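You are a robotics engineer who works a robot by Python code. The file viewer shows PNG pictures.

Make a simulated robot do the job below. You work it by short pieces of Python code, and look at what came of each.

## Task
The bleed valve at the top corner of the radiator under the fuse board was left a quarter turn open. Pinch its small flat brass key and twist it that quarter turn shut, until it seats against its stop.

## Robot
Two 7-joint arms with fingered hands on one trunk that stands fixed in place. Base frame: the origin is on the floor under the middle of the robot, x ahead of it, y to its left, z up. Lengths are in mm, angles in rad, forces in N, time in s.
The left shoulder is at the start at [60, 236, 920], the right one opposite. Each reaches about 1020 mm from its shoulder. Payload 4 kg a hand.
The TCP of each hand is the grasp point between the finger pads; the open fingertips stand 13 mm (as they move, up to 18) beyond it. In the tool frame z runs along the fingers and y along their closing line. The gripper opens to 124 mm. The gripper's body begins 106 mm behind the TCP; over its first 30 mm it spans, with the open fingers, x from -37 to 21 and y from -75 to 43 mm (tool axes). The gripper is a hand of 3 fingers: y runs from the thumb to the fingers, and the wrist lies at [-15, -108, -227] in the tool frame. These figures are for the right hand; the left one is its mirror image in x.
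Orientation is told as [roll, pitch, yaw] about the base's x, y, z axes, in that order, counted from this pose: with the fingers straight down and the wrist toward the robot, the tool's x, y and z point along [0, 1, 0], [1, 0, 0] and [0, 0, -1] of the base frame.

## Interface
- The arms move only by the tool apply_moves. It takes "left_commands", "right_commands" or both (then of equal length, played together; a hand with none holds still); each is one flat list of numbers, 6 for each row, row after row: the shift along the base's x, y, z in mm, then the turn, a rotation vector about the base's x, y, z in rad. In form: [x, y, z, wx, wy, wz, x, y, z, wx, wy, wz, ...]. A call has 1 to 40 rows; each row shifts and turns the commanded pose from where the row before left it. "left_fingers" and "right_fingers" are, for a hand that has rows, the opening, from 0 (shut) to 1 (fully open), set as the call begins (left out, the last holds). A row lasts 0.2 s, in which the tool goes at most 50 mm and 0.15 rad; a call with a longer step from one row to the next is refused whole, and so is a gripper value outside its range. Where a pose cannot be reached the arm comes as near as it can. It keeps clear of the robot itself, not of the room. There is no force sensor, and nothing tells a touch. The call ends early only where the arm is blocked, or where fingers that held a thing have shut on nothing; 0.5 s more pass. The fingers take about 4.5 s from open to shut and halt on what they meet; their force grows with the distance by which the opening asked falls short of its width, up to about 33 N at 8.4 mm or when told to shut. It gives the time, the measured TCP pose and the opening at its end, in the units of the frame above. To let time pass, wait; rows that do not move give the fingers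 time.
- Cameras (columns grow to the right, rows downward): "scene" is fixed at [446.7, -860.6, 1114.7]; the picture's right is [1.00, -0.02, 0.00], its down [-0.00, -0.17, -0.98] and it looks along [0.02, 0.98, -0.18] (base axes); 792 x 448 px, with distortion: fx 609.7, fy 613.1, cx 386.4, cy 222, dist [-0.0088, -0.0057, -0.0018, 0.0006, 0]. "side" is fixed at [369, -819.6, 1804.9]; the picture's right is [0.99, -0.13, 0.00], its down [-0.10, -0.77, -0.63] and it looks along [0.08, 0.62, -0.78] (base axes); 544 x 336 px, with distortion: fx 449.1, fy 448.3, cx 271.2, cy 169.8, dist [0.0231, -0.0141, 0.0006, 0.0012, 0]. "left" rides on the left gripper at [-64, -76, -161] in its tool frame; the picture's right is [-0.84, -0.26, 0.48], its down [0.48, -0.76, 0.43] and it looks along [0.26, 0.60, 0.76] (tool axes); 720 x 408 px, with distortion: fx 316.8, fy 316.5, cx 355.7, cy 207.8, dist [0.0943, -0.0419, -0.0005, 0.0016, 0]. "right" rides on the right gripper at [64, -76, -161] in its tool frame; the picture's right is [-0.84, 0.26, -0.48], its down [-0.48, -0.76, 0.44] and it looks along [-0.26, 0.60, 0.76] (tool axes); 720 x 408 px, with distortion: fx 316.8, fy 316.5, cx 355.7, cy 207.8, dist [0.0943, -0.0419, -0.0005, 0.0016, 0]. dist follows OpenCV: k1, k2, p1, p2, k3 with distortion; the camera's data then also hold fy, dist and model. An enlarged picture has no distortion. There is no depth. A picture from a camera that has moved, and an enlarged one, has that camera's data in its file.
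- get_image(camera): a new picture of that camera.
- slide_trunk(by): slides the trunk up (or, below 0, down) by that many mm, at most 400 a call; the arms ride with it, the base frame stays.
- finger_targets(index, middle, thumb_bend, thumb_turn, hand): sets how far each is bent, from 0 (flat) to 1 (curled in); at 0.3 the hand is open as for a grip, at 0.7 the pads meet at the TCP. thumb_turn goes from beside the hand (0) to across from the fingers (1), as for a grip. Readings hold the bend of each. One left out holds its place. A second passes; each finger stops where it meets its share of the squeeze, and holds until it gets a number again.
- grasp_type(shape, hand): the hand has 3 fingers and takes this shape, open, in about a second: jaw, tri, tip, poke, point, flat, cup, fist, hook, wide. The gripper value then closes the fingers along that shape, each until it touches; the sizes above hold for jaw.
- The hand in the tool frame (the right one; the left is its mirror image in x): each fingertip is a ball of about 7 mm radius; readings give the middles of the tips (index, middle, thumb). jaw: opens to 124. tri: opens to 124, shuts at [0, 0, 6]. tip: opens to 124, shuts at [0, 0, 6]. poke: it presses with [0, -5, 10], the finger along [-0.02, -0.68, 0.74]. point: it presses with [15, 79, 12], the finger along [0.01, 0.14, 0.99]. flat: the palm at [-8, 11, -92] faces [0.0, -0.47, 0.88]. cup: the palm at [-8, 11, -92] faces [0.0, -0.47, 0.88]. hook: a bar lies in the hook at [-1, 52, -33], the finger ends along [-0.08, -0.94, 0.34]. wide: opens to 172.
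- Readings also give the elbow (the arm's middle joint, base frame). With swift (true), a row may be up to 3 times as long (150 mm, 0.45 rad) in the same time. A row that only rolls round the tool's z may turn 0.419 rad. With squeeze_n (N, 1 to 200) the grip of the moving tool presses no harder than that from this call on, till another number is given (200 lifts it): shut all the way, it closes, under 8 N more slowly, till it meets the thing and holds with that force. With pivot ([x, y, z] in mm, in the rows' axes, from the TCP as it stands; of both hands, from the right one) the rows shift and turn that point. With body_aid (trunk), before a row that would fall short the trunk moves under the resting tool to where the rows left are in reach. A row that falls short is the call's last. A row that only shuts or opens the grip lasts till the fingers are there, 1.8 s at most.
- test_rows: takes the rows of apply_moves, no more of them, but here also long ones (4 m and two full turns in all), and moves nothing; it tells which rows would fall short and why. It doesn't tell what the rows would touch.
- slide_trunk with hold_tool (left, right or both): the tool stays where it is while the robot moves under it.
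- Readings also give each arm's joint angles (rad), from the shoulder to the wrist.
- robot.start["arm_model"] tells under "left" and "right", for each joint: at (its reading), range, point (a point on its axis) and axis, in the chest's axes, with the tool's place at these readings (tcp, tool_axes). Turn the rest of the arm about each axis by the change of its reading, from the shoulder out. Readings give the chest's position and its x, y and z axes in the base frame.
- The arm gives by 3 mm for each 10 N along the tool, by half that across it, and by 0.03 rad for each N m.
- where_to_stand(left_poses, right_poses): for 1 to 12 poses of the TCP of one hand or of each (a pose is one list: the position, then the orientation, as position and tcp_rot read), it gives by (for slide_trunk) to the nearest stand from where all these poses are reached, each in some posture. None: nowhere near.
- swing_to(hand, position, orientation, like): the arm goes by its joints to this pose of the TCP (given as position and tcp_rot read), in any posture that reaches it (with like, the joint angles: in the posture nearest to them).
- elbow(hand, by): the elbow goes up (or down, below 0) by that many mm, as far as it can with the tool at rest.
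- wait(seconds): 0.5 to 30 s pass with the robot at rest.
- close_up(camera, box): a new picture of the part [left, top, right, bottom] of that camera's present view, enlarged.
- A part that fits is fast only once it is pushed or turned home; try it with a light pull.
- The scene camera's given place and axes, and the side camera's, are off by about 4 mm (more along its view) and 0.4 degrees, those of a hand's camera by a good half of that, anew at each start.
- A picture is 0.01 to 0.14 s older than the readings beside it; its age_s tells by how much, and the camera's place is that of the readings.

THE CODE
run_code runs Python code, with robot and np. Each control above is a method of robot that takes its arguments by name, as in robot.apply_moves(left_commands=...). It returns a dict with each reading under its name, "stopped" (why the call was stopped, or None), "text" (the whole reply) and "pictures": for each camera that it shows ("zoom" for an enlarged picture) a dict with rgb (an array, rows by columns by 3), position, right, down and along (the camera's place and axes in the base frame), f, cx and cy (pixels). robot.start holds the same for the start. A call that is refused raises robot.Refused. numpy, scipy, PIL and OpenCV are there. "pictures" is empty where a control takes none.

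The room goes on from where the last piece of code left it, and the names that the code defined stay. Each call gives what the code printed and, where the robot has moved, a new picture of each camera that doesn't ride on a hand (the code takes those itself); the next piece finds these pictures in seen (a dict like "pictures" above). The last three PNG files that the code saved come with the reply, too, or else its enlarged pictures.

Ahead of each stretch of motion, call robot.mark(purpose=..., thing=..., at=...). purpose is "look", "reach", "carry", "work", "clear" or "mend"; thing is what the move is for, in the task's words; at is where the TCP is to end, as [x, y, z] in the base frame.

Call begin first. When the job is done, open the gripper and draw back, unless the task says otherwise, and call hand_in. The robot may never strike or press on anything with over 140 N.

Request:
begin()

```text
The code runs in /workdir/runs/start0.
clock: 0.0
left_position: [599.8, 30.9, 985.6]
left_tcp_rot: [0.0, 0.002, 0.0]
left_finger_gap: 123.6
left_shape: jaw
left_bend: [0.3, 0.3, 0.3, 0.98]
left_fingertips: [[-7.5, 68.7, 5.1], [9.1, 68.3, 5.3], [-0.1, -68.9, 2.6]]
left_joint angles: [-0.541, 0.346, 0.038, 1.745, -0.881, 0.827, 1.004]
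left_elbow: [207.8, 278.0, 1290.0]
right_position: [435.3, -383.1, 1018.5]
right_tcp_rot: [-0.002, 0.001, 0.001]
right_finger_gap: 123.6
right_shape: jaw
right_bend: [0.3, 0.3, 0.3, 0.98]
right_fingertips: [[8.2, 68.2, 5.4], [-9.0, 69.2, 5.0], [0.1, -69.6, 2.1]]
right_joint angles: [0.482, -0.374, 0.23, 2.098, -0.068, 0.696, -0.316]
right_elbow: [-37.9, -311.3, 1301.4]
trunk travel left (down, up): [-283.0, 307.0]
chest position: [0.8, 0.1, 920.5]
chest axes: [[1.0, 0.0, -0.0011], [0.0, 1.0, 0.0005], [0.0011, -0.0005, 1.0]]
at 0 s; pictures: scene, side
```

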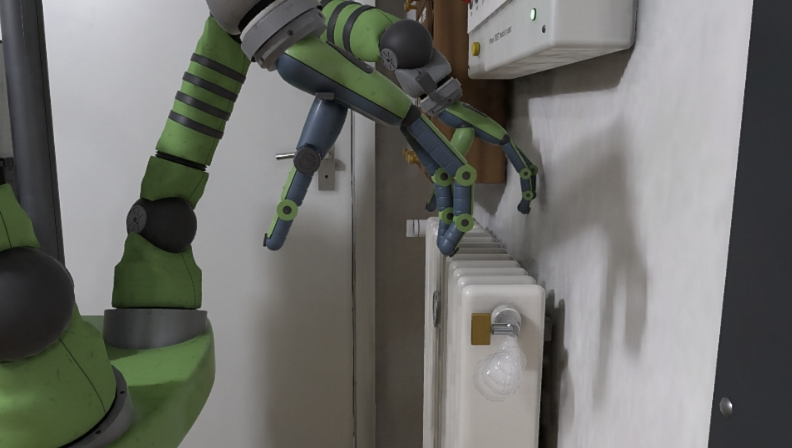

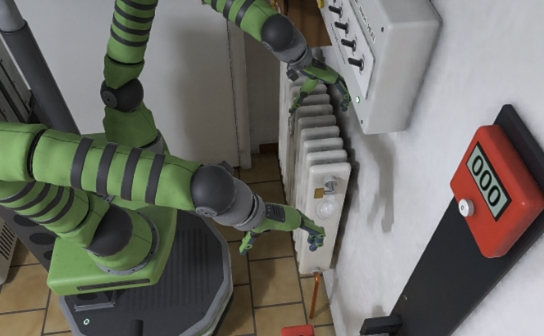

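```python
from PIL import Image
import json
print(robot.start.keys())
print(robot.start['arm_model'])
def save(p,n): Image.fromarray(np.asarray(p['rgb']).astype(np.uint8)).save(n)
z1=robot.close_up(camera='scene',box=[440,280,572,400])['pictures']['zoom']; save(z1,'z1.png')
z2=robot.close_up(camera='side',box=[290,160,380,230])['pictures']['zoom']; save(z2,'z2.png')
r=robot.get_image(camera='right')['pictures']; save(r['right'],'r0.png')
for z in (z1,z2,r['right']): print({k:(v if k!='rgb' else v.shape) for k,v in z.items()})
```

```text
dict_keys(['stopped', 'text', 'clock', 'left_position', 'left_tcp_rot', 'left_finger_gap', 'left_shape', 'left_bend', 'left_fingertips', 'left_joint angles', 'left_elbow', 'right_position', 'right_tcp_rot', 'right_finger_gap', 'right_shape', 'right_bend', 'right_fingertips', 'right_joint angles', 'right_elbow', 'trunk travel left (down, up)', 'chest position', 'chest axes', 'pictures', 'arm_model'])
{'left': {'at': [-0.5414, 0.3461, 0.03857, 1.7462, -0.88174, 0.82659, 1.00426], 'range': [[-2.25147, 2.25147], [-1.46608, 2.05949], [-2.56563, 2.56563], [0.03491, 2.56563], [-2.86234, 2.86234], [-2.00713, 2.00713], [-3.00197, 3.00197]], 'point': [[59.2, 177.0, -161.4], [59.0, 236.1, 0.2], [93.5, 255.0, 112.8], [205.0, 275.6, 370.0], [307.6, 203.8, 369.6], [490.3, 47.0, 293.2], [532.5, 47.0, 237.4]], 'axis': [[-0.001, 0.3434, 0.9392], [0.5156, 0.8049, -0.2937], [-0.2897, -0.1589, -0.9439], [0.5463, 0.7823, -0.2994], [-0.7233, 0.6208, 0.3023], [0.6733, 0.537, 0.5082], [-0.6027, 0.0004, 0.798]], 'slides': [False, False, False, False, False, False, False], 'tcp': [598.1, 31.8, 66.6], 'tool_axes': [[0.0, 1.0, -0.0004], [1.0, 0.0, 0.001], [0.001, -0.0004, -1.0]]}, 'right': {'at': [0.48084, -0.37298, 0.23126, 2.09823, -0.06859, 0.69656, -0.31573],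 'range': [[-2.25147, 2.25147], [-1.46608, 2.05949], [-2.56563, 2.56563], [0.03491, 2.56563], [-2.86234, 2.86234], [-2.00713, 2.00713], [-3.00197, 3.00197]], 'point': [[59.2, -176.2, -161.2], [59.0, -235.1, 0.5], [20.3, -254.2, 111.7], [-34.1, -311.7, 381.4], [85.6, -347.3, 389.1], [325.3, -397.7, 327.3], [367.5, -397.7, 271.5]], 'axis': [[0.001, 0.3424, -0.9396], [0.4622, 0.833, 0.3041], [-0.324, -0.1605, 0.9323], [0.2608, 0.9322, 0.2511], [0.9489, -0.1996, -0.2445], [0.248, 0.9507, 0.1864], [0.6026, -0.0007, -0.7981]], 'slides': [False, False, False, False, False, False, False], 'tcp': [433.1, -382.8, 100.7], 'tool_axes': [[0.0002, 1.0, -0.0008], [1.0, -0.0002, 0.0009], [0.0009, -0.0008, -1.0]]}}
{'position': array([ 446.7, -860.6, 1114.7]), 'right': array([ 0.9998, -0.0181,  0.    ]), 'down': array([-0.0032, -0.175 , -0.9846]), 'along': array([ 0.0178,  0.9844, -0.1751]), 'f': 2273.2, 'cx': -50.7, 'cy': -215.4, 'age_s': 0.038, 'rgb': (447, 792, 3)}
{'position': array([ 369. , -819.6, 1804.9]), 'right': array([ 0.9919, -0.1268,  0.    ]), 'down': array([-0.0987, -0.7722, -0.6276]), 'along': array([ 0.0796,  0.6226, -0.7785]), 'f': 2133.8, 'cx': -30.6, 'cy': 46.5, 'age_s': 0.04, 'rgb': (333, 544, 3)}
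{'position': array([ 361. , -319.9, 1180.2]), 'right': array([ 0.2565, -0.8378,  0.4821]), 'down': array([-0.7612, -0.4824, -0.4333]), 'along': array([ 0.5957, -0.2559, -0.7614]), 'f': 316.8, 'cx': 355.7, 'cy': 207.8, 'fy': 316.5, 'dist': array([ 0.0943, -0.0419, -0.0005,  0.0016,  0.    ]), 'model': 'radial', 'age_s': 0.029, 'rgb': (408, 720, 3)}
at 0 s; pictures: z1.png, z2.png, r0.png
```

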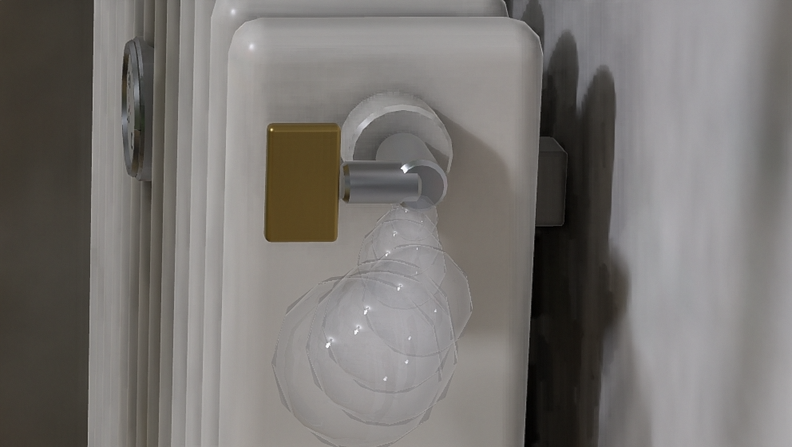

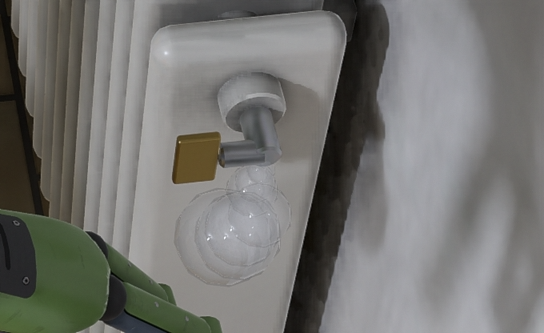

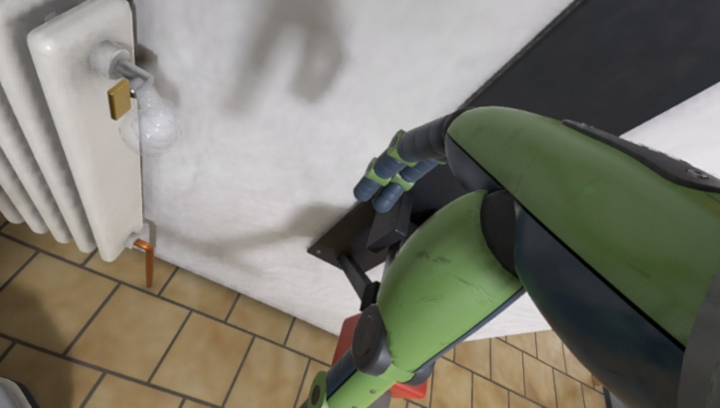

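```python
z1=robot.close_up(camera='scene',box=[440,290,572,365])['pictures']['zoom']; save(z1,'z1.png')
z2=robot.close_up(camera='side',box=[295,168,365,212])['pictures']['zoom']; save(z2,'z2.png')
z3=robot.close_up(camera='right',box=[70,55,190,123])['pictures']['zoom']; save(z3,'z3.png')
for z in (z1,z2,z3): print({k:(v if k!='rgb' else v.shape) for k,v in z.items()})
```

```text
{'position': array([ 446.7, -860.6, 1114.7]), 'right': array([ 0.9998, -0.0181,  0.    ]), 'down': array([-0.0032, -0.175 , -0.9846]), 'along': array([ 0.0178,  0.9844, -0.1751]), 'f': 3635.6, 'cx': -318.2, 'cy': -403.5, 'age_s': 0.038, 'rgb': (447, 792, 3)}
{'position': array([ 369. , -819.6, 1804.9]), 'right': array([ 0.9919, -0.1268,  0.    ]), 'down': array([-0.0987, -0.7722, -0.6276]), 'along': array([ 0.0796,  0.6226, -0.7785]), 'f': 3392.8, 'cx': -171.7, 'cy': 13.5, 'age_s': 0.04, 'rgb': (333, 544, 3)}
{'position': array([ 361. , -319.9, 1180.2]), 'right': array([ 0.2565, -0.8378,  0.4821]), 'down': array([-0.7612, -0.4824, -0.4333]), 'along': array([ 0.5957, -0.2559, -0.7614]), 'f': 1950.3, 'cx': 1695.4, 'cy': 909.7, 'age_s': 0.029, 'rgb': (411, 720, 3)}
at 0 s; pictures: z1.png, z2.png, z3.png
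```

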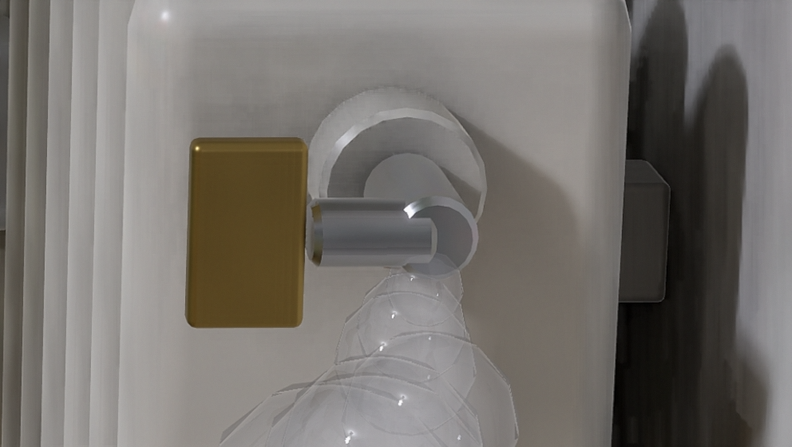

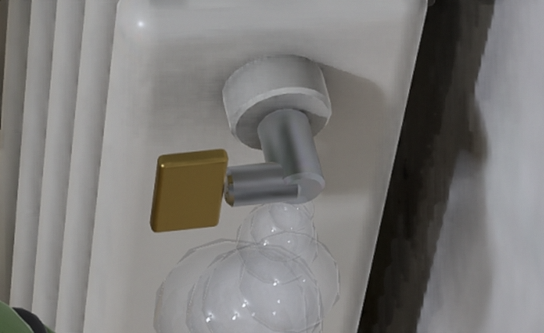

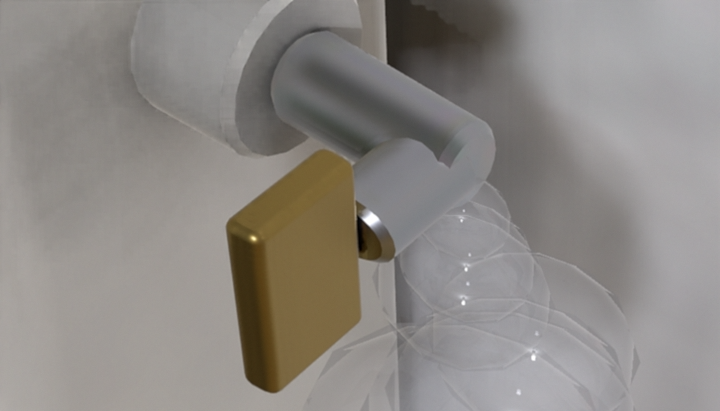

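```python
def ray(p,u,v):
    d=p['along']+p['right']*(u-p['cx'])/p['f']+p['down']*(v-p['cy'])/p.get('fy',p['f'])
    return np.array(p['position']),d/np.linalg.norm(d)
def tri(obs):
    A=np.zeros((3,3));b=np.zeros(3);rs=[]
    for p,uv in obs:
        o,d=ray(p,*uv);M=np.eye(3)-np.outer(d,d);A+=M;b+=M@o;rs.append((o,M))
    X=np.linalg.solve(A,b)
    return X,[round(float(np.linalg.norm(M@(X-o))),1) for o,M in rs]
def proj(p,X):
    d=np.asarray(X)-p['position'];z=d@p['along']
    return np.stack([p['cx']+p['f']*(d@p['right'])/z,p['cy']+p.get('fy',p['f'])*(d@p['down'])/z],-1)
np.set_printoptions(precision=3,suppress=True)
pts={'tf':[(194,148),(161,164),(256,240)],'tb':[(305,146),(226,159),(350,163)],'bf':[(189,325),(153,230),(277,390)],'bb':[(300,325),(217,224),(360,319)],
'stem':[(314,232),(228,186),(370,231)],'cap':[(439,237),(307,189),(468,160)]}
for k,v in pts.items():
    print(k,tri(list(zip((z1,z2,z3),v))), tri([(z1,v[0]),(z3,v[2])]))
l=robot.get_image(camera='left')['pictures']['left'];save(l,'l0.png')
s=robot.close_up(camera='side',box=[200,0,544,212])['pictures']['zoom'];save(s,'s.png')
s=robot.close_up(camera='scene',box=[380,190,600,350])['pictures']['zoom'];save(s,'s2.png')
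```

```text
tf (array([ 566.509, -156.249,  877.134]), [3.6, 1.2, 2.9]) (array([ 565.91 , -156.028,  877.378]), [3.2, 3.2])
tb (array([ 588.84 , -156.727,  877.571]), [3.5, 1.4, 3.1]) (array([ 588.39 , -156.06 ,  877.773]), [3.2, 3.2])
bf (array([ 566.537, -156.849,  839.542]), [3.8, 1.2, 3.2]) (array([ 566.03 , -156.439,  839.748]), [3.5, 3.5])
bb (array([ 589.033, -156.688,  839.043]), [3.4, 1.4, 2.7]) (array([ 588.377, -156.28 ,  839.328]), [3.0, 3.0])
stem (array([ 591.483, -156.651,  859.694]), [3.9, 0.8, 3.2]) (array([ 590.89 , -156.935,  859.942]), [3.5, 3.5])
cap (array([ 617.367, -158.742,  858.697]), [4.3, 2.6, 3.2]) (array([ 616.144, -158.051,  859.248]), [3.6, 3.6])
at 0 s; pictures: l0.png, s.png, s2.png
```

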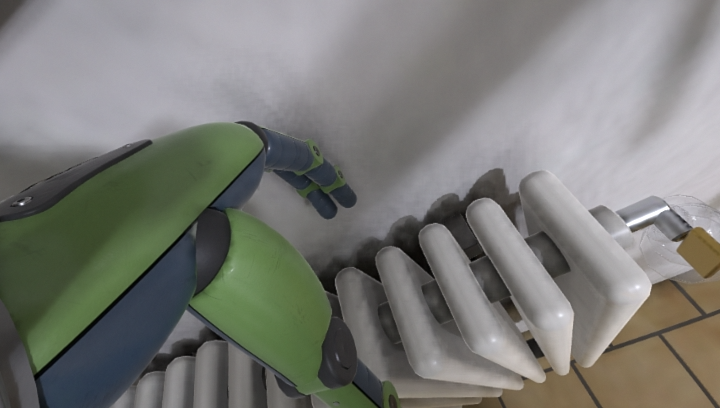

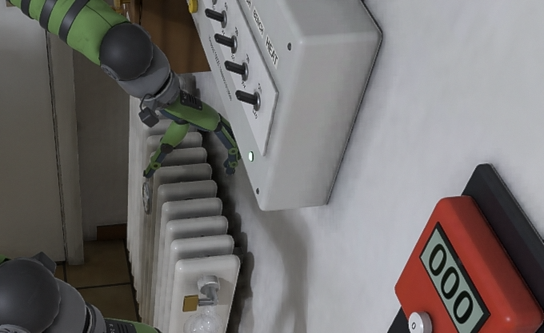

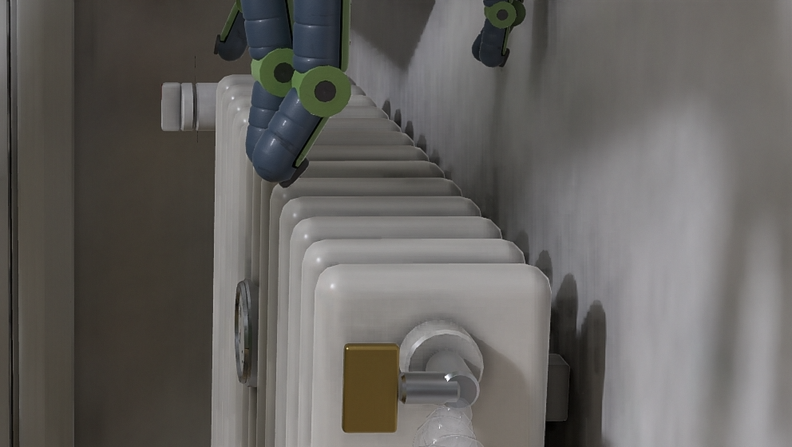

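```python
z4=robot.close_up(camera='left',box=[560,180,720,290])['pictures']['zoom'];save(z4,'z4.png')
z5=robot.close_up(camera='right',box=[0,0,240,136])['pictures']['zoom'];save(z5,'z5.png')
z6=robot.close_up(camera='side',box=[270,100,400,230])['pictures']['zoom'];save(z6,'z6.png')
for z in (z4,z5,z6): print({k:(v if k!='rgb' else v.shape) for k,v in z.items()})
```

```text
{'position': array([ 524.5,  -34. , 1146.9]), 'right': array([-0.258, -0.838, -0.482]), 'down': array([-0.76 ,  0.484, -0.435]), 'along': array([ 0.597,  0.254, -0.761]), 'f': 1224.6, 'cx': -646.4, 'cy': 103.9, 'age_s': 0.042, 'rgb': (411, 720, 3)}
{'position': array([ 361. , -319.9, 1180.2]), 'right': array([ 0.257, -0.838,  0.482]), 'down': array([-0.761, -0.482, -0.433]), 'along': array([ 0.596, -0.256, -0.761]), 'f': 986.2, 'cx': 1066.3, 'cy': 623.8, 'age_s': 0.029, 'rgb': (411, 720, 3)}
{'position': array([ 369. , -819.6, 1804.9]), 'right': array([ 0.992, -0.127,  0.   ]), 'down': array([-0.099, -0.772, -0.628]), 'along': array([ 0.08 ,  0.623, -0.778]), 'f': 1148.7, 'cx': 109.2, 'cy': 178.6, 'age_s': 0.04, 'rgb': (333, 544, 3)}
at 0 s; pictures: z4.png, z5.png, z6.png
```

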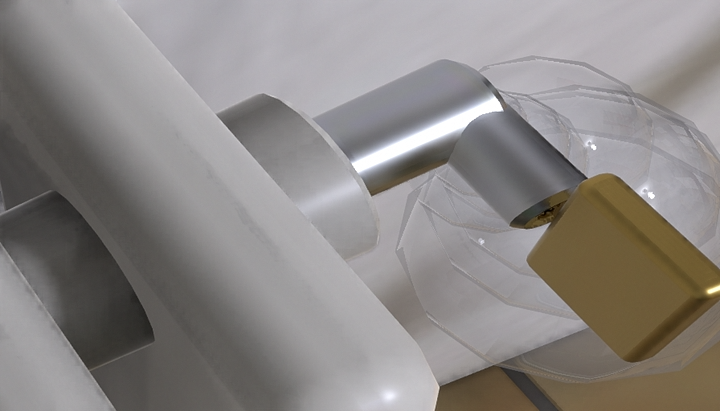

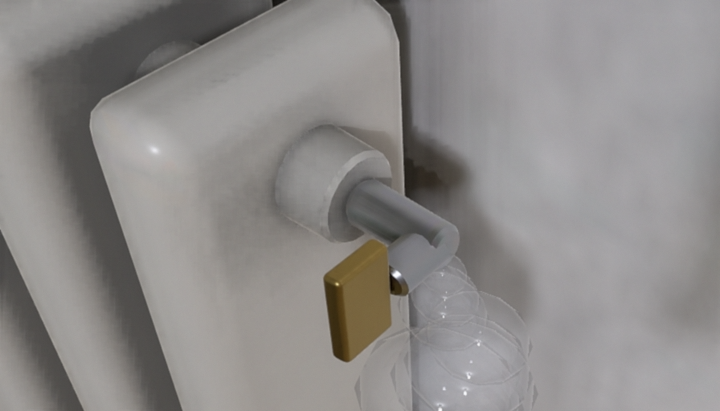

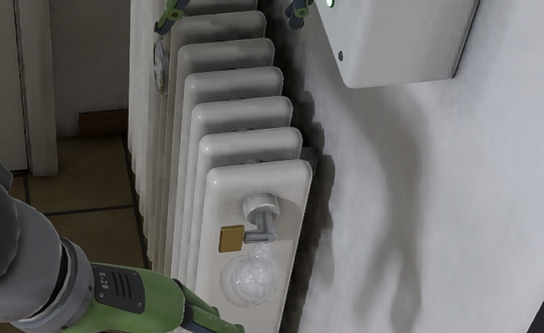

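```python
import cv2
from scipy.spatial.transform import Rotation as Rot
from scipy.optimize import least_squares
def brass(p):
    im=np.asarray(p['rgb']).astype(np.uint8);h=cv2.cvtColor(im,cv2.COLOR_RGB2HSV)
    m=((h[...,1]>95)&(h[...,0]>12)&(h[...,0]<30)).astype(np.uint8)
    m=cv2.morphologyEx(m,cv2.MORPH_OPEN,np.ones((3,3),np.uint8))
    return m
polys=[None]*4
ims=[]
for i,p in enumerate((z1,z2,z3)):
    m=brass(p)
    if i==0: m[:,309:]=0
    if i==1:
        cv2.fillPoly(m,[np.array([[229,162],[222,210],[300,210],[300,162]])],0);m[:,:100]=0;m[:,300:]=0
    if i==2: cv2.fillPoly(m,[np.array([[356,190],[360,270],[400,270],[400,190]])],0)
    n,lab,st,_=cv2.connectedComponentsWithStats(m);k=1+np.argmax(st[1:,4])
    polys[i]=cv2.convexHull(np.argwhere(lab==k)[:,::-1].astype(np.int32))[:,0].astype(float)
polys[3]=np.array([[528,258],[581,184],[590,177],[606,173],[617,177],[720,269],[720,304],[652,356],[636,362],[624,359],[529,266]],float)
ang=np.linspace(0,2*np.pi,48,endpoint=False);D=np.stack([np.cos(ang),np.sin(ang)],1)
S=np.array([[a,b,c] for a in(-1,1) for b in(-1,1) for c in(-1,1)])
def camadj(p,e):
    q=dict(p);R=Rot.from_rotvec(e[3:]).as_matrix();q['position']=p['position']+e[:3]
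    for k in('right','down','along'):q[k]=R@p[k]
    return q
cams=[z1,z2,z3,z4];sig=[(3,.005),(3,.005),(1.8,.004),(1.8,.004)]
def sup(q,x):
    C=x[:3]+(S*(x[6:9]-x[9]))@Rot.from_euler('xyz',x[3:6]).as_matrix().T
    uv=proj(q,C);rr=x[9]*q['f']/((C-q['position'])@q['along'])
    n=(uv-[q['cx'],q['cy']])/q['f']
    return (uv@D.T+rr[:,None]*np.sqrt(1+(n@D.T)**2)).max(0)
def res(x):
    out=[]
    for i,p in enumerate(cams):
        e=x[10+6*i:16+6*i];q=camadj(p,e)
        r=sup(q,x)-(polys[i]@D.T).max(0)
        if i==3: r=r*(polys[i][(polys[i]@D.T).argmax(0),0]<715)
        out+=[r/2,e[:3]/sig[i][0],e[3:]/sig[i][1]]
    return np.concatenate(out)
x0=np.r_[577,-153,858,0,0,0,12,3.5,19,2,np.zeros(24)]
f=least_squares(res,x0,loss='soft_l1');print(f.x[:10],f.cost);print(f.x[10:].reshape(4,6))
print(np.sqrt(np.diag(np.linalg.inv(f.jac.T@f.jac)))[:10])
Q=[camadj(p,f.x[10+6*i:16+6*i]) for i,p in enumerate(cams)]
E=f.x[10:].reshape(4,6)
def onplane(p,u,v,ax,val):
    o,d=ray(p,u,v);return o+d*(val-o[ax])/d[ax]
print('boss top base', tri([(Q[0],(385,86)),(Q[1],(275,56)),(camadj(z5,E[2]),(305,133))]))
print('fin corner', tri([(Q[0],(165,16)),(Q[1],(140,23)),(camadj(z5,E[2]),(153,150)),(Q[3],(388,397))]))
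for uv in [(110,0),(218,113),(343,259),(425,350)]: print(onplane(Q[3],*uv,2,892))
```

```text
[ 575.083 -153.799  862.576    0.002    0.005    0.004   11.658    2.755
   19.657    1.771] 4.911830717562554
[[ 0.257  0.004  2.025  0.005  0.    -0.   ]
 [-0.568  0.43   1.436  0.003  0.002  0.001]
 [-0.711  1.095 -1.463  0.001  0.002  0.002]
 [ 0.852 -1.37   0.065 -0.002 -0.002 -0.   ]]
[1.868 2.044 2.664 0.005 0.005 0.007 0.145 0.159 0.228 0.383]
boss top base (array([ 611.768, -113.006,  880.322]), [0.3, 0.6, 0.3])
fin corner (array([ 565.486, -103.332,  893.487]), [0.1, 0.2, 0.4, 0.2])
[ 651.543 -111.959  892.   ]
[ 620.649 -113.     892.   ]
[ 587.931 -112.4    892.   ]
[ 569.954 -112.539  892.   ]
at 0 s; pictures: none, as the robot has not moved
```

```python
K=np.array([575.1,-153.8,862.5])
R0=np.array([[0,1,0],[1,0,0],[0,0,-1.]]).T
def Rof(rpy): return Rot.from_euler('xyz',rpy).as_matrix()@R0
def rpyof(R): return Rot.from_matrix(R@R0.T).as_euler('xyz')
def rv(v): return Rot.from_rotvec(v).as_matrix()
M=robot.start['arm_model']['right'];chest=np.array(robot.start['chest position'])
def fk(q,M=M):
    R=np.eye(3);t=np.zeros(3);P=[]
    for i in range(7):
        p=np.array(M['point'][i]);a=np.array(M['axis'][i]);a=a/np.linalg.norm(a)
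        P.append(R@p+t+chest)
        Ri=rv(a*(q[i]-M['at'][i]));t=t+R@(p-Ri@p);R=R@Ri
    return R@np.array(M['tcp'])+t+chest,R@np.array(M['tool_axes']).T,np.array(P)
lim=np.array(M['range'])
def ik(p,R,q0):
    def r(q):
        a,B,_=fk(q);return np.r_[(a-p),300*Rot.from_matrix(B@R.T).as_rotvec(),2*(q-q0)]
    s=least_squares(r,np.clip(q0,lim[:,0]+.011,lim[:,1]-.011),bounds=(lim[:,0]+.01,lim[:,1]-.01));return s.x,np.linalg.norm(s.fun[:6])
p0=np.array(robot.start['right_position']);Rs=Rof(robot.start['right_tcp_rot']);q0=np.array(robot.start['right_joint angles'])
def grasp(sgn,al,yaw=0):
    z=np.array([np.cos(al),0,-np.sin(al)]);y=np.array([0,sgn,0.]);R=np.stack([np.cross(y,z),y,z],1)
    return R@rv([-yaw,0,0])
for sgn in(1,-1):
  for al in(0,15,30,45):
    Rg=grasp(sgn,np.radians(al));pg=K-5*Rg[:,2];pp=pg-60*Rg[:,2]
    w=Rot.from_matrix(Rg@Rs.T).as_rotvec()
    rows=[np.r_[(pp-p0)/16,w/16]]*16+[np.r_[pg-pp,0,0,0]]+[np.r_[0,0,0,.14,0,0]]*12
    t=robot.test_rows(right_commands=np.concatenate(rows).tolist())
    print(sgn,al,np.linalg.norm(w).round(2),t['text'])
    q=q0;p=p0.copy();R=Rs
    for i,r_ in enumerate(rows):
        p=p+r_[:3];R=rv(r_[3:])@R;q,e=ik(p,R,q)
        if i in(16,22,28):print('   ',q,round(e,1),fk(q)[2][3].round(),fk(q)[2][5].round())
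for uv in [(126,60),(120,400),(628,60)]: print(onplane(Q[0],*uv,1,-100))
```

```text
1 0 2.09 right hand would fall short: row 6, 7, 8, 9, 10, 11, 12, 13, 14, 15, 16, 17, 18, 19, 20, 21, 22, 23, 24, 25, 26, 27, 28, 29 (row 6: joint 4 at its end (1 is at the shoulder); short by 3.0 mm and 0.017 rad; another posture of the arm reaches the last pose; with body_aid the robot looks for a place from which the rows are in reach)
right fingertips at the last pose, as now bent (base frame): [[574.0, -154.0, 933.0], [574.0, -171.0, 931.0], [571.0, -147.0, 795.0]]
    [-0.041  0.496 -0.202  2.556 -0.791 -1.358 -1.71 ] 9.3 [ 283. -347. 1233.] [ 353. -265.  876.]
    [ 0.186  0.789  0.026  2.518 -0.798 -1.963 -1.304] 0.0 [ 364. -374. 1139.] [ 343. -237.  792.]
    [ 0.746  1.29   0.723  2.442 -1.001 -1.997 -1.24 ] 0.0 [ 364. -494.  914.] [ 343. -157.  754.]
1 15 1.95 right hand would fall short: row 8, 9, 10, 11, 12, 13, 14, 15, 16, 17, 18, 19, 20, 21, 22, 23, 24, 25, 26, 27, 28, 29 (row 8: joint 4 at its end (1 is at the shoulder); short by 10.0 mm and 0.07 rad; another posture of the arm reaches the last pose; with body_aid the robot looks for a place from which the rows are in reach)
right fingertips at the last pose, as now bent (base frame): [[572.0, -153.0, 935.0], [576.0, -169.0, 933.0], [571.0, -146.0, 797.0]]
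    [-0.099  0.3   -0.177  2.556 -0.761 -0.968 -1.449] 1.1 [ 214. -353. 1270.] [ 356. -262.  937.]
    [ 0.188  0.612 -0.056  2.518 -0.914 -1.69  -0.998] 0.0 [ 315. -387. 1188.] [ 355. -280.  833.]
    [ 0.622  1.042  0.464  2.429 -0.992 -1.997 -0.802] 0.0 [ 363. -478. 1014.] [ 355. -215.  749.]
1 30 1.82 right hand would fall short: row 13, 14, 15, 16 (row 13: joint 4 at its end (1 is at the shoulder); short by 17.0 mm and 0.122 rad; another posture of the arm reaches the last pose; with body_aid the robot looks for a place from which the rows are in reach)
right fingertips at the last pose, as now bent (base frame): [[570.0, -153.0, 936.0], [578.0, -167.0, 935.0], [571.0, -146.0, 798.0]]
    [-0.458  0.209 -0.492  2.463 -0.967 -0.653 -0.981] 0.0 [ 172. -333. 1292.] [ 382. -261.  991.]
    [-0.074  0.517 -0.404  2.445 -1.075 -1.573 -0.591] 0.0 [ 288. -346. 1230.] [ 382. -320.  869.]
    [ 0.479  0.91   0.205  2.352 -1.087 -1.997 -0.436] 0.0 [ 363. -448. 1071.] [ 382. -268.  744.]
1 45 1.72 right hand would fall short: row 26, 27, 28, 29 (row 26: joint 2, 7 at its end (1 is at the shoulder); short by 2.0 mm and 0.14 rad; another posture of the arm reaches the last pose; with body_aid the robot looks for a place from which the rows are in reach)
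right fingertips at the last pose, as now bent (base frame): [[569.0, -153.0, 937.0], [581.0, -165.0, 935.0], [572.0, -145.0, 799.0]]
    [-2.117 -0.38  -1.93   2.317  0.127  0.021 -2.053] 0.0 [ 174. -471. 1223.] [ 422. -261. 1037.]
    [-1.733 -1.329 -1.636  2.316  0.035  0.068 -2.176] 0.0 [ 161. -619.  880.] [ 422. -353.  900.]
    [-1.777 -1.456 -1.971  2.12   1.151  0.843 -2.992] 50.5 [ 177. -603.  819.] [ 451. -360.  750.]
-1 0 2.1 right hand would fall short: row 6, 7, 8, 9, 10, 11, 12, 13, 14, 15, 16, 17, 18, 19, 20, 21, 22, 23, 24, 25, 26, 27, 28, 29 (row 6: joint 4 at its end (1 is at the shoulder); short by 8.0 mm and 0.052 rad; another posture of the arm reaches the last pose; with body_aid the robot looks for a place from which the rows are in reach)
right fingertips at the last pose, as now bent (base frame): [[574.0, -155.0, 794.0], [574.0, -138.0, 796.0], [571.0, -162.0, 932.0]]
    [-0.466  0.83   0.027  2.412  1.121 -1.84   1.371] 0.0 [ 345. -181. 1196.] [343. -46. 847.]
    [-0.268  0.567  0.261  2.472  1.112 -1.352  1.799] 0.0 [ 294. -273. 1243.] [343. -71. 932.]
    [ 0.065  0.348  0.424  2.551  0.724 -0.804  2.49 ] 0.0 [ 229. -354. 1263.] [ 343. -151.  971.]
-1 15 1.95 right hand would fall short: row 7, 8, 9, 10, 11, 12, 13, 14, 15, 16, 17, 18, 19, 20, 21, 22, 23, 24, 25, 26, 27, 28, 29 (row 7: joint 4 at its end (1 is at the shoulder); short by 10.0 mm and 0.07 rad; the last pose is in reach with the trunk moved by -50.0 mm; with body_aid the robot looks for a place from which the rows are in reach)
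right fingertips at the last pose, as now bent (base frame): [[576.0, -153.0, 796.0], [571.0, -137.0, 798.0], [571.0, -162.0, 934.0]]
    [ 1.504 -1.456  1.877  2.425  1.392 -0.315  1.459] 0.0 [  71.  127. 1089.] [347. -46. 908.]
    [ 1.782 -0.664  2.085  2.506  0.839 -0.482  2.063] 0.0 [ 148. -106. 1289.] [ 347. -115.  973.]
    [ 2.241 -0.279  2.409  2.556  0.054 -0.468  2.992] 25.0 [ 166. -277. 1304.] [ 347. -192.  989.]
-1 30 1.83 right hand would fall short: row 9, 10, 11, 12, 13, 14, 15, 16, 17 (row 9: joint 4 at its end (1 is at the shoulder); short by 12.0 mm and 0.087 rad; another posture of the arm reaches the last pose; with body_aid the robot looks for a place from which the rows are in reach)
right fingertips at the last pose, as now bent (base frame): [[578.0, -151.0, 798.0], [569.0, -137.0, 799.0], [571.0, -161.0, 935.0]]
    [ 1.476 -1.456  1.698  2.37   0.019  0.094  2.549] 0.2 [  61.  125. 1095.] [367. -46. 966.]
    [ 1.689 -0.66   1.821  2.467  0.001 -0.173  2.592] 0.0 [ 127. -110. 1295.] [ 367. -157. 1012.]
    [ 2.241 -0.176  2.355  2.556 -0.237 -0.357  2.992] 60.0 [ 142. -312. 1304.] [ 346. -219. 1006.]
-1 45 1.72 right hand would fall short: row 17, 25 (row 17: the arm would meet the robot's body; short by 55.0 mm and 0.017 rad; another posture of the arm reaches the last pose; with body_aid the robot looks for a place from which the rows are in reach)
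right fingertips at the last pose, as now bent (base frame): [[580.0, -149.0, 798.0], [568.0, -137.0, 800.0], [573.0, -161.0, 936.0]]
    [ 1.517 -1.456  1.565  2.257  0.659  0.395  1.658] 0.0 [  78.  122. 1100.] [ 401.  -46. 1016.]
    [ 1.773 -0.49   1.825  2.363  0.825  0.107  1.436] 0.0 [ 136. -180. 1309.] [ 401. -193. 1046.]
    [ 2.241 -0.679  1.854  2.404  1.838  1.149  0.646] 0.0 [ 250. -171. 1267.] [ 401. -314.  957.]
[ 557.573 -100.     882.655]
[ 557.848 -100.     804.584]
[ 667.381 -100.     882.01 ]
at 0 s; pictures: scene, side
```

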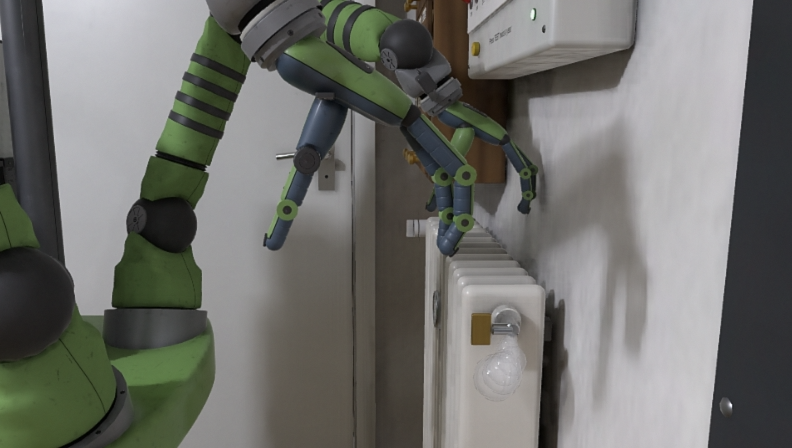

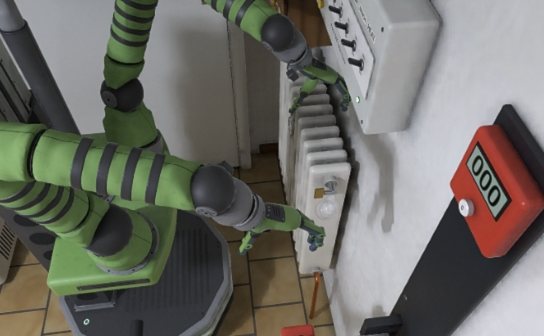

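```python
h=robot.close_up(camera='scene',box=[130,0,600,266])['pictures']['zoom'];save(h,'h.png')
print({k:(v if k!='rgb' else v.shape) for k,v in h.items()})
```

```text
{'position': array([ 446.7, -860.6, 1114.7]), 'right': array([ 1.   , -0.018,  0.   ]), 'down': array([-0.003, -0.175, -0.985]), 'along': array([ 0.018,  0.984, -0.175]), 'f': 1025.4, 'cx': 432.4, 'cy': 372.2, 'age_s': 0.038, 'rgb': (447, 792, 3)}
at 0 s; pictures: h.png
```

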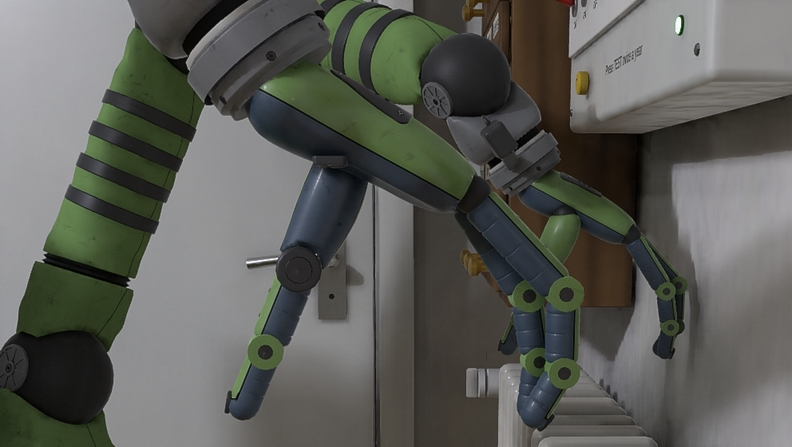

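```python
ML=robot.start['arm_model']['left']
def ikL(p,R,q0):
    def r(q):
        a,B,_=fk(q,ML);return np.r_[(a-p),300*Rot.from_matrix(B@R.T).as_rotvec(),2*(q-q0)]
    s=least_squares(r,np.clip(q0,lim[:,0]+.011,lim[:,1]-.011),bounds=(lim[:,0]+.01,lim[:,1]-.01));return s.x,np.linalg.norm(s.fun[:6])
pL=np.array(robot.start['left_position']);RL=Rof(robot.start['left_tcp_rot']);qL=np.array(robot.start['left_joint angles'])
def bez(P,t):
    P=[np.array(p,float) for p in P]
    while len(P)>1:P=[a+(b-a)*t for a,b in zip(P,P[1:])]
    return P[0]
def torows(poses):
    return [np.r_[b[0]-a[0],Rot.from_matrix(b[1]@a[1].T).as_rotvec()] for a,b in zip(poses,poses[1:])]
for al in(0,10,20):
    Rg=grasp(-1,np.radians(al));pg=K-5*Rg[:,2];pp=pg-50*Rg[:,2]
    w=Rot.from_matrix(Rg@RL.T).as_rotvec();N=20
    ts=np.linspace(0,1,N+1);ts=.5*ts+.5*(3*ts**2-2*ts**3)
    poses=[(bez([pL,[510,-20,1010],[470,-154,930],pp],t),rv(w*t)@RL) for t in ts]
    rows=torows(poses)+[np.r_[pg-pp,0,0,0]]+[np.r_[0,0,0,.14,0,0]]*13
    t=robot.test_rows(left_commands=np.concatenate(rows).tolist())
    print(al,np.linalg.norm(w).round(2),t['text'])
    q=qL;p=pL.copy();R=RL
    for i,r_ in enumerate(rows):
        p=p+r_[:3];R=rv(r_[3:])@R;q,e=ikL(p,R,q)
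        if i%3==0 or i==20:print('   ',i,q,round(e,1),fk(q,ML)[2][3].round(),fk(q,ML)[2][5].round(),p.round(),(p+R@[0,90,0]).round(),(p+R@[0,-77,5]).round())
sc=seen['scene'];sd=seen['side']
print('board corner',tri([(h,(572,131)),(z6,(345,87))]),tri([(sc,(546,48)),(sd,(380,25))]))
```

```text
0 2.1 left hand would fall short: row 20, 21, 29 (row 20: joint 5 at its end (1 is at the shoulder); short by 4.0 mm and 0.035 rad; another posture of the arm reaches the last pose; with body_aid the robot looks for a place from which the rows are in reach)
left fingertips at the last pose, as now bent (base frame): [[574.0, -129.0, 798.0], [574.0, -145.0, 794.0], [572.0, -170.0, 930.0]]
    0 [-0.57   0.337  0.037  1.777 -0.938  0.821  1.027] 0.0 [ 200.  274. 1293.] [ 478.   37. 1211.] [592.  26. 987.] [682.  23. 990.] [515.  29. 980.]
    3 [-0.689  0.301  0.04   1.915 -1.201  0.816  1.146] 0.0 [ 178.  269. 1301.] [ 417.    1. 1195.] [562.   3. 990.] [ 649.  -15. 1005.] [489.  19. 973.]
    6 [-0.817  0.319  0.061  2.068 -1.551  0.867  1.308] 0.0 [ 168.  249. 1305.] [ 347.  -41. 1152.] [531. -35. 981.] [ 608.  -74. 1007.] [467.  -1. 955.]
    9 [-0.917  0.417  0.08   2.199 -1.917  0.986  1.439] 0.0 [ 176.  207. 1302.] [ 290.  -74. 1084.] [507. -81. 959.] [ 568. -141.  988.] [459. -28. 930.]
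    12 [-0.971  0.568  0.059  2.29  -2.264  1.141  1.49 ] 0.0 [ 197.  151. 1286.] [ 262.  -86. 1005.] [ 498. -121.  927.] [ 537. -198.  952.] [470. -53. 903.]
    15 [-0.98   0.719 -0.014  2.338 -2.587  1.28   1.468] 0.0 [ 222.  103. 1261.] [265. -76. 936.] [ 503. -145.  894.] [ 521. -232.  908.] [493. -70. 880.]
    18 [-0.981  0.828 -0.131  2.352 -2.852  1.368  1.433] 0.0 [ 241.   72. 1237.] [286. -53. 888.] [ 516. -153.  868.] [ 519. -243.  871.] [518. -76. 866.]
    20 [-1.627  1.33  -0.952  2.239 -2.852  1.163  2.234] 15.9 [  70. -108. 1124.] [335. -58. 866.] [ 570. -154.  862.] [ 570. -244.  862.] [575. -77. 862.]
    21 [-1.107  0.878 -0.337  2.229 -2.852  1.153  1.388] 20.4 [ 219.   42. 1232.] [331. -70. 894.] [ 570. -154.  862.] [ 570. -243.  850.] [575. -78. 873.]
    24 [-0.534  0.781  0.3    2.205 -2.685  0.988  0.468] 0.0 [ 317.  168. 1219.] [343. -71. 932.] [ 570. -154.  862.] [ 570. -230.  815.] [575. -89. 903.]
    27 [-0.724  0.755  0.169  2.116 -2.259  0.826 -0.06 ] 0.0 [ 280.  135. 1238.] [ 343. -106.  960.] [ 570. -154.  862.] [ 570. -204.  788.] [ 575. -111.  926.]
    30 [-0.847  0.798  0.1    2.    -1.825  0.87  -0.667] 0.0 [ 263.  100. 1236.] [ 343. -150.  971.] [ 570. -154.  862.] [ 570. -169.  774.] [ 575. -141.  938.]
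    33 [-0.911  0.886  0.082  1.879 -1.571  1.074 -1.148] 0.0 [ 261.   64. 1220.] [ 343. -195.  963.] [ 570. -154.  862.] [ 570. -132.  775.] [ 575. -173.  937.]
10 2.0 left hand would fall short: row 21 (row 21: joint 5 at its end (1 is at the shoulder); short by 49.0 mm and 0.0 rad; another posture of the arm reaches the last pose; with body_aid the robot looks for a place from which the rows are in reach)
left fingertips at the last pose, as now bent (base frame): [[573.0, -128.0, 799.0], [576.0, -144.0, 795.0], [572.0, -170.0, 931.0]]
    0 [-0.566  0.337  0.039  1.775 -0.93   0.819  1.019] 0.0 [ 201.  275. 1293.] [ 479.   39. 1211.] [592.  26. 987.] [682.  23. 990.] [515.  29. 980.]
    3 [-0.671  0.297  0.046  1.905 -1.159  0.798  1.105] 0.0 [ 179.  272. 1300.] [ 421.    6. 1198.] [562.   3. 990.] [ 650.  -16. 1003.] [489.  19. 974.]
    6 [-0.788  0.303  0.068  2.051 -1.481  0.811  1.238] 0.0 [ 168.  257. 1305.] [ 356.  -33. 1162.] [531. -35. 981.] [ 609.  -75. 1004.] [466.  -1. 958.]
    9 [-0.878  0.378  0.093  2.176 -1.843  0.876  1.367] 0.0 [ 174.  224. 1303.] [ 302.  -65. 1103.] [508. -81. 960.] [ 568. -141.  986.] [459. -27. 933.]
    12 [-0.918  0.499  0.094  2.266 -2.203  0.976  1.433] 0.0 [ 193.  180. 1293.] [ 275.  -78. 1036.] [ 499. -121.  930.] [ 538. -198.  952.] [469. -53. 908.]
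    15 [-0.908  0.617  0.056  2.32  -2.537  1.072  1.428] 0.0 [ 219.  145. 1276.] [276. -71. 976.] [ 504. -145.  900.] [ 522. -232.  913.] [493. -70. 887.]
    18 [-0.87   0.697 -0.003  2.344 -2.811  1.132  1.388] 0.0 [ 244.  128. 1258.] [294. -52. 935.] [ 517. -153.  877.] [ 520. -243.  880.] [519. -76. 874.]
    20 [-0.23   0.869  0.619  2.23  -2.852  1.156  0.852] 15.4 [ 370.  226. 1172.] [345. -58. 930.] [ 570. -154.  863.] [ 570. -244.  863.] [575. -77. 862.]
    21 [-0.251  0.845  0.581  2.227 -2.828  1.09   0.759] 0.0 [ 363.  224. 1180.] [350. -55. 932.] [ 570. -154.  863.] [ 570. -243.  851.] [575. -77. 873.]
    24 [-0.444  0.779  0.465  2.137 -2.412  0.922  0.298] 0.0 [ 327.  187. 1214.] [350. -91. 966.] [ 570. -154.  863.] [ 570. -230.  816.] [575. -88. 904.]
    27 [-0.603  0.8    0.374  2.014 -1.983  0.935 -0.261] 0.0 [ 307.  146. 1221.] [ 349. -139.  983.] [ 570. -154.  863.] [ 570. -204.  789.] [ 575. -110.  927.]
    30 [-0.705  0.884  0.33   1.879 -1.703  1.117 -0.74 ] 0.0 [ 303.  102. 1208.] [ 349. -189.  979.] [ 570. -154.  863.] [ 570. -169.  775.] [ 575. -140.  939.]
    33 [-0.792  0.991  0.273  1.755 -1.573  1.344 -1.105] 0.0 [ 300.   57. 1185.] [ 349. -233.  954.] [ 570. -154.  863.] [ 570. -132.  776.] [ 575. -172.  938.]
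20 1.91 every row is in reach
left fingertips at the last pose, as now bent (base frame): [[572.0, -128.0, 800.0], [578.0, -143.0, 796.0], [572.0, -170.0, 932.0]]
    0 [-0.562  0.337  0.041  1.773 -0.922  0.817  1.011] 0.0 [ 201.  275. 1292.] [ 480.   40. 1212.] [592.  26. 987.] [682.  23. 990.] [515.  29. 981.]
    3 [-0.652  0.295  0.054  1.895 -1.116  0.783  1.063] 0.0 [ 180.  274. 1300.] [ 426.   11. 1201.] [562.   3. 990.] [ 650.  -16. 1001.] [489.  20. 975.]
    6 [-0.758  0.292  0.076  2.031 -1.399  0.762  1.161] 0.0 [ 168.  263. 1304.] [ 365.  -24. 1171.] [531. -35. 982.] [ 609.  -75. 1001.] [466.   0. 960.]
    9 [-0.84   0.349  0.101  2.146 -1.746  0.772  1.277] 0.0 [ 172.  237. 1304.] [ 316.  -55. 1121.] [508. -81. 961.] [ 569. -142.  984.] [458. -27. 937.]
    12 [-0.866  0.445  0.118  2.229 -2.113  0.814  1.358] 0.0 [ 189.  203. 1297.] [ 291.  -70. 1064.] [ 499. -121.  933.] [ 540. -199.  952.] [469. -53. 912.]
    15 [-0.837  0.537  0.113  2.279 -2.456  0.859  1.374] 0.0 [ 215.  179. 1284.] [ 293.  -67. 1014.] [ 505. -145.  905.] [ 525. -233.  917.] [493. -70. 893.]
    18 [-0.78   0.596  0.091  2.303 -2.734  0.881  1.352] 0.0 [ 239.  171. 1272.] [310. -51. 980.] [ 519. -153.  886.] [ 523. -243.  888.] [521. -76. 882.]
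    20 [-0.471  0.703  0.31   2.212 -2.852  0.886  1.184] 0.1 [ 309.  200. 1231.] [363. -46. 956.] [ 570. -154.  864.] [ 570. -244.  864.] [575. -77. 862.]
    21 [-0.555  0.684  0.251  2.179 -2.709  0.792  1.027] 0.0 [ 293.  187. 1241.] [363. -60. 970.] [ 570. -154.  864.] [ 570. -243.  852.] [575. -77. 873.]
    24 [-0.832  0.694  0.036  2.048 -2.143  0.612  0.391] 0.0 [ 250.  134. 1257.] [ 363. -111.  999.] [ 570. -154.  864.] [ 570. -230.  816.] [575. -88. 904.]
    27 [-0.929  0.784  0.008  1.894 -1.602  0.747 -0.331] 0.0 [ 244.   91. 1244.] [ 362. -170. 1005.] [ 570. -154.  864.] [ 570. -204.  789.] [ 575. -109.  927.]
    30 [-0.971  0.914  0.019  1.74  -1.385  1.027 -0.779] 0.0 [ 250.   46. 1216.] [ 362. -226.  986.] [ 570. -154.  864.] [ 570. -169.  776.] [ 575. -139.  940.]
    33 [-1.023  1.055 -0.017  1.611 -1.319  1.288 -1.096] 0.0 [ 250.   -1. 1180.] [ 362. -269.  946.] [ 570. -154.  864.] [ 570. -132.  777.] [ 575. -171.  939.]
board corner (array([ 582.245, -239.031, 1159.559]), [42.4, 42.4]) (array([ 713.026,   49.112, 1210.591]), [18.1, 18.1])
at 0 s; pictures: scene, side
```

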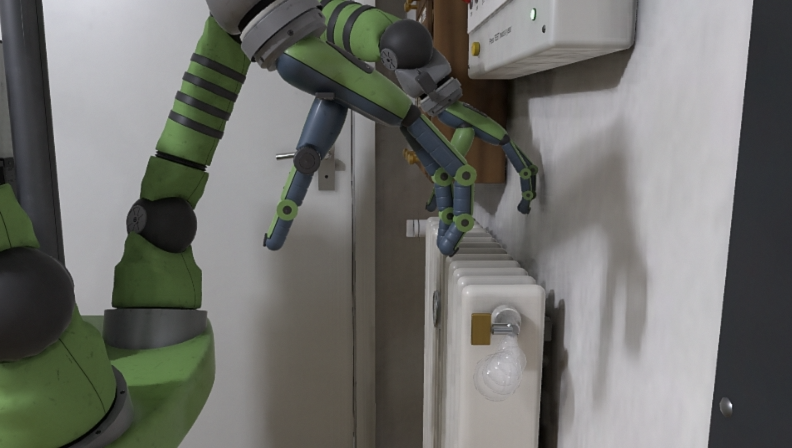

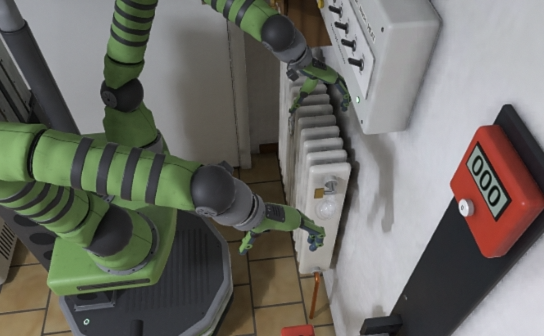

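```python
def raddist(X):
    lo=np.array([557,-111,300]);hi=np.array([668,700,905]);return np.linalg.norm(np.maximum(0,np.maximum(lo-X,X-hi)))
handpts=np.array([[0,69,5],[0,83,-14],[0,83,-53],[0,40,-98],[0,-69,2],[0,-60,-22],[0,-44,-62],[0,0,7],[0,-20,7],[0,20,7],[-64,-76,-161]])
for al,yaw in((22,0),(25,0),(25,4),(25,-4),(28,0)):
    Rg=grasp(-1,np.radians(al),np.radians(yaw));pg=K-5*Rg[:,2];pp=pg-45*Rg[:,2]
    w=Rot.from_matrix(Rg@RL.T).as_rotvec();N=20
    ts=np.linspace(0,1,N+1);ts=.5*ts+.5*(3*ts**2-2*ts**3)
    poses=[(bez([pL,[520,-30,995],pp-60*Rg[:,2],pp],t),rv(w*t)@RL) for t in ts]
    rows=torows(poses)+[np.r_[(pg-pp)/3,0,0,0]]*4+[np.r_[-(pg-pp)/3,0,0,0]]+[np.r_[0,0,0,.14,0,0]]*13
    t=robot.test_rows(left_commands=np.concatenate(rows).tolist())
    print(al,yaw,Rg[:,2],t['text'],min(raddist(p+R@hp) for p,R in poses for hp in handpts))
    q=qL;p=pL.copy();R=RL
    for i,r_ in enumerate(rows):
        p=p+r_[:3];R=rv(r_[3:])@R;q,e=ikL(p,R,q)
        if i in(19,22,36):print('   ',i,q,round(e,1),fk(q,ML)[2][3].round(),fk(q,ML)[2][5].round(),p.round())
print('board corner',tri([(sc,(633,45)),(sd,(408,130))]),tri([(sc,(533,14)),(sd,(358,100))]))
```

```text
22 0 [ 0.927  0.    -0.375] every row is in reach
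left fingertips at the last pose, as now bent (base frame): [[571.0, -127.0, 800.0], [578.0, -143.0, 796.0], [572.0, -170.0, 932.0]] 26.404825019205873
    19 [-0.752  0.596  0.081  2.286 -2.799  0.824  1.351] 0.0 [ 244.  175. 1270.] [324. -46. 980.] [ 529. -154.  881.]
    22 [-0.541  0.677  0.229  2.203 -2.852  0.823  1.253] 0.0 [ 294.  192. 1242.] [366. -46. 963.] [ 570. -154.  864.]
    36 [-0.988  1.025  0.026  1.619 -1.326  1.25  -0.993] 0.0 [ 257.   13. 1187.] [ 366. -264.  960.] [ 570. -154.  864.]
25 0 [ 0.906  0.    -0.423] every row is in reach
left fingertips at the last pose, as now bent (base frame): [[571.0, -127.0, 801.0], [578.0, -142.0, 797.0], [572.0, -170.0, 932.0]] 25.40277377775908
    19 [-0.721  0.574  0.111  2.266 -2.765  0.747  1.334] 0.0 [ 243.  186. 1272.] [331. -46. 993.] [ 530. -154.  884.]
    22 [-0.614  0.649  0.144  2.186 -2.852  0.735  1.329] 0.0 [ 278.  186. 1252.] [371. -46. 974.] [ 571. -154.  865.]
    36 [-1.061  1.052 -0.077  1.572 -1.225  1.228 -1.012] 0.0 [ 240.   -5. 1183.] [ 371. -274.  960.] [ 571. -154.  865.]
25 4 [ 0.904 -0.07  -0.422] every row is in reach
left fingertips at the last pose, as now bent (base frame): [[567.0, -129.0, 800.0], [574.0, -144.0, 796.0], [576.0, -167.0, 932.0]] 20.93456556809258
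    19 [-0.475  0.58   0.336  2.292 -2.852  0.763  1.268] 0.0 [ 275.  226. 1257.] [338. -27. 990.] [ 530. -150.  884.]
    22 [-0.219  0.72   0.557  2.203 -2.852  0.773  1.066] 0.0 [ 335.  254. 1210.] [379. -30. 971.] [ 571. -153.  865.]
    36 [-0.839  1.045  0.232  1.558 -1.362  1.388 -1.008] 0.0 [ 295.   34. 1172.] [ 379. -272.  975.] [ 571. -153.  865.]
25 -4 [ 0.904  0.07  -0.422] every row is in reach
left fingertips at the last pose, as now bent (base frame): [[575.0, -126.0, 802.0], [583.0, -141.0, 798.0], [568.0, -172.0, 932.0]] 29.65904084646411
    19 [-0.786  0.595  0.088  2.234 -2.616  0.76   1.253] 0.0 [ 237.  170. 1272.] [325. -66. 996.] [ 530. -157.  884.]
    22 [-0.709  0.66   0.078  2.164 -2.723  0.74   1.286] 0.0 [ 266.  166. 1256.] [365. -63. 977.] [ 571. -154.  865.]
    36 [-1.128  1.082 -0.163  1.583 -1.231  1.204 -0.975] 0.0 [ 223.  -22. 1178.] [ 365. -276.  943.] [ 571. -154.  865.]
28 0 [ 0.883  0.    -0.469] every row is in reach
left fingertips at the last pose, as now bent (base frame): [[570.0, -127.0, 801.0], [578.0, -142.0, 797.0], [572.0, -169.0, 932.0]] 24.28148445722843
    19 [-0.691  0.555  0.141  2.243 -2.726  0.671  1.311] 0.0 [ 243.  196. 1274.] [ 338.  -46. 1006.] [ 531. -154.  886.]
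    22 [-0.616  0.632  0.138  2.168 -2.83   0.659  1.341] 0.0 [ 274.  190. 1255.] [378. -46. 985.] [ 571. -154.  865.]
    36 [-1.113  1.083 -0.155  1.522 -1.137  1.224 -1.032] 0.0 [ 228.  -20. 1176.] [ 378. -285.  959.] [ 571. -154.  865.]
board corner (array([ 701.717, -254.146, 1180.018]), [5.0, 5.0]) (array([ 614.377, -198.33 , 1216.377]), [2.4, 2.4])
at 0 s; pictures: scene, side
```

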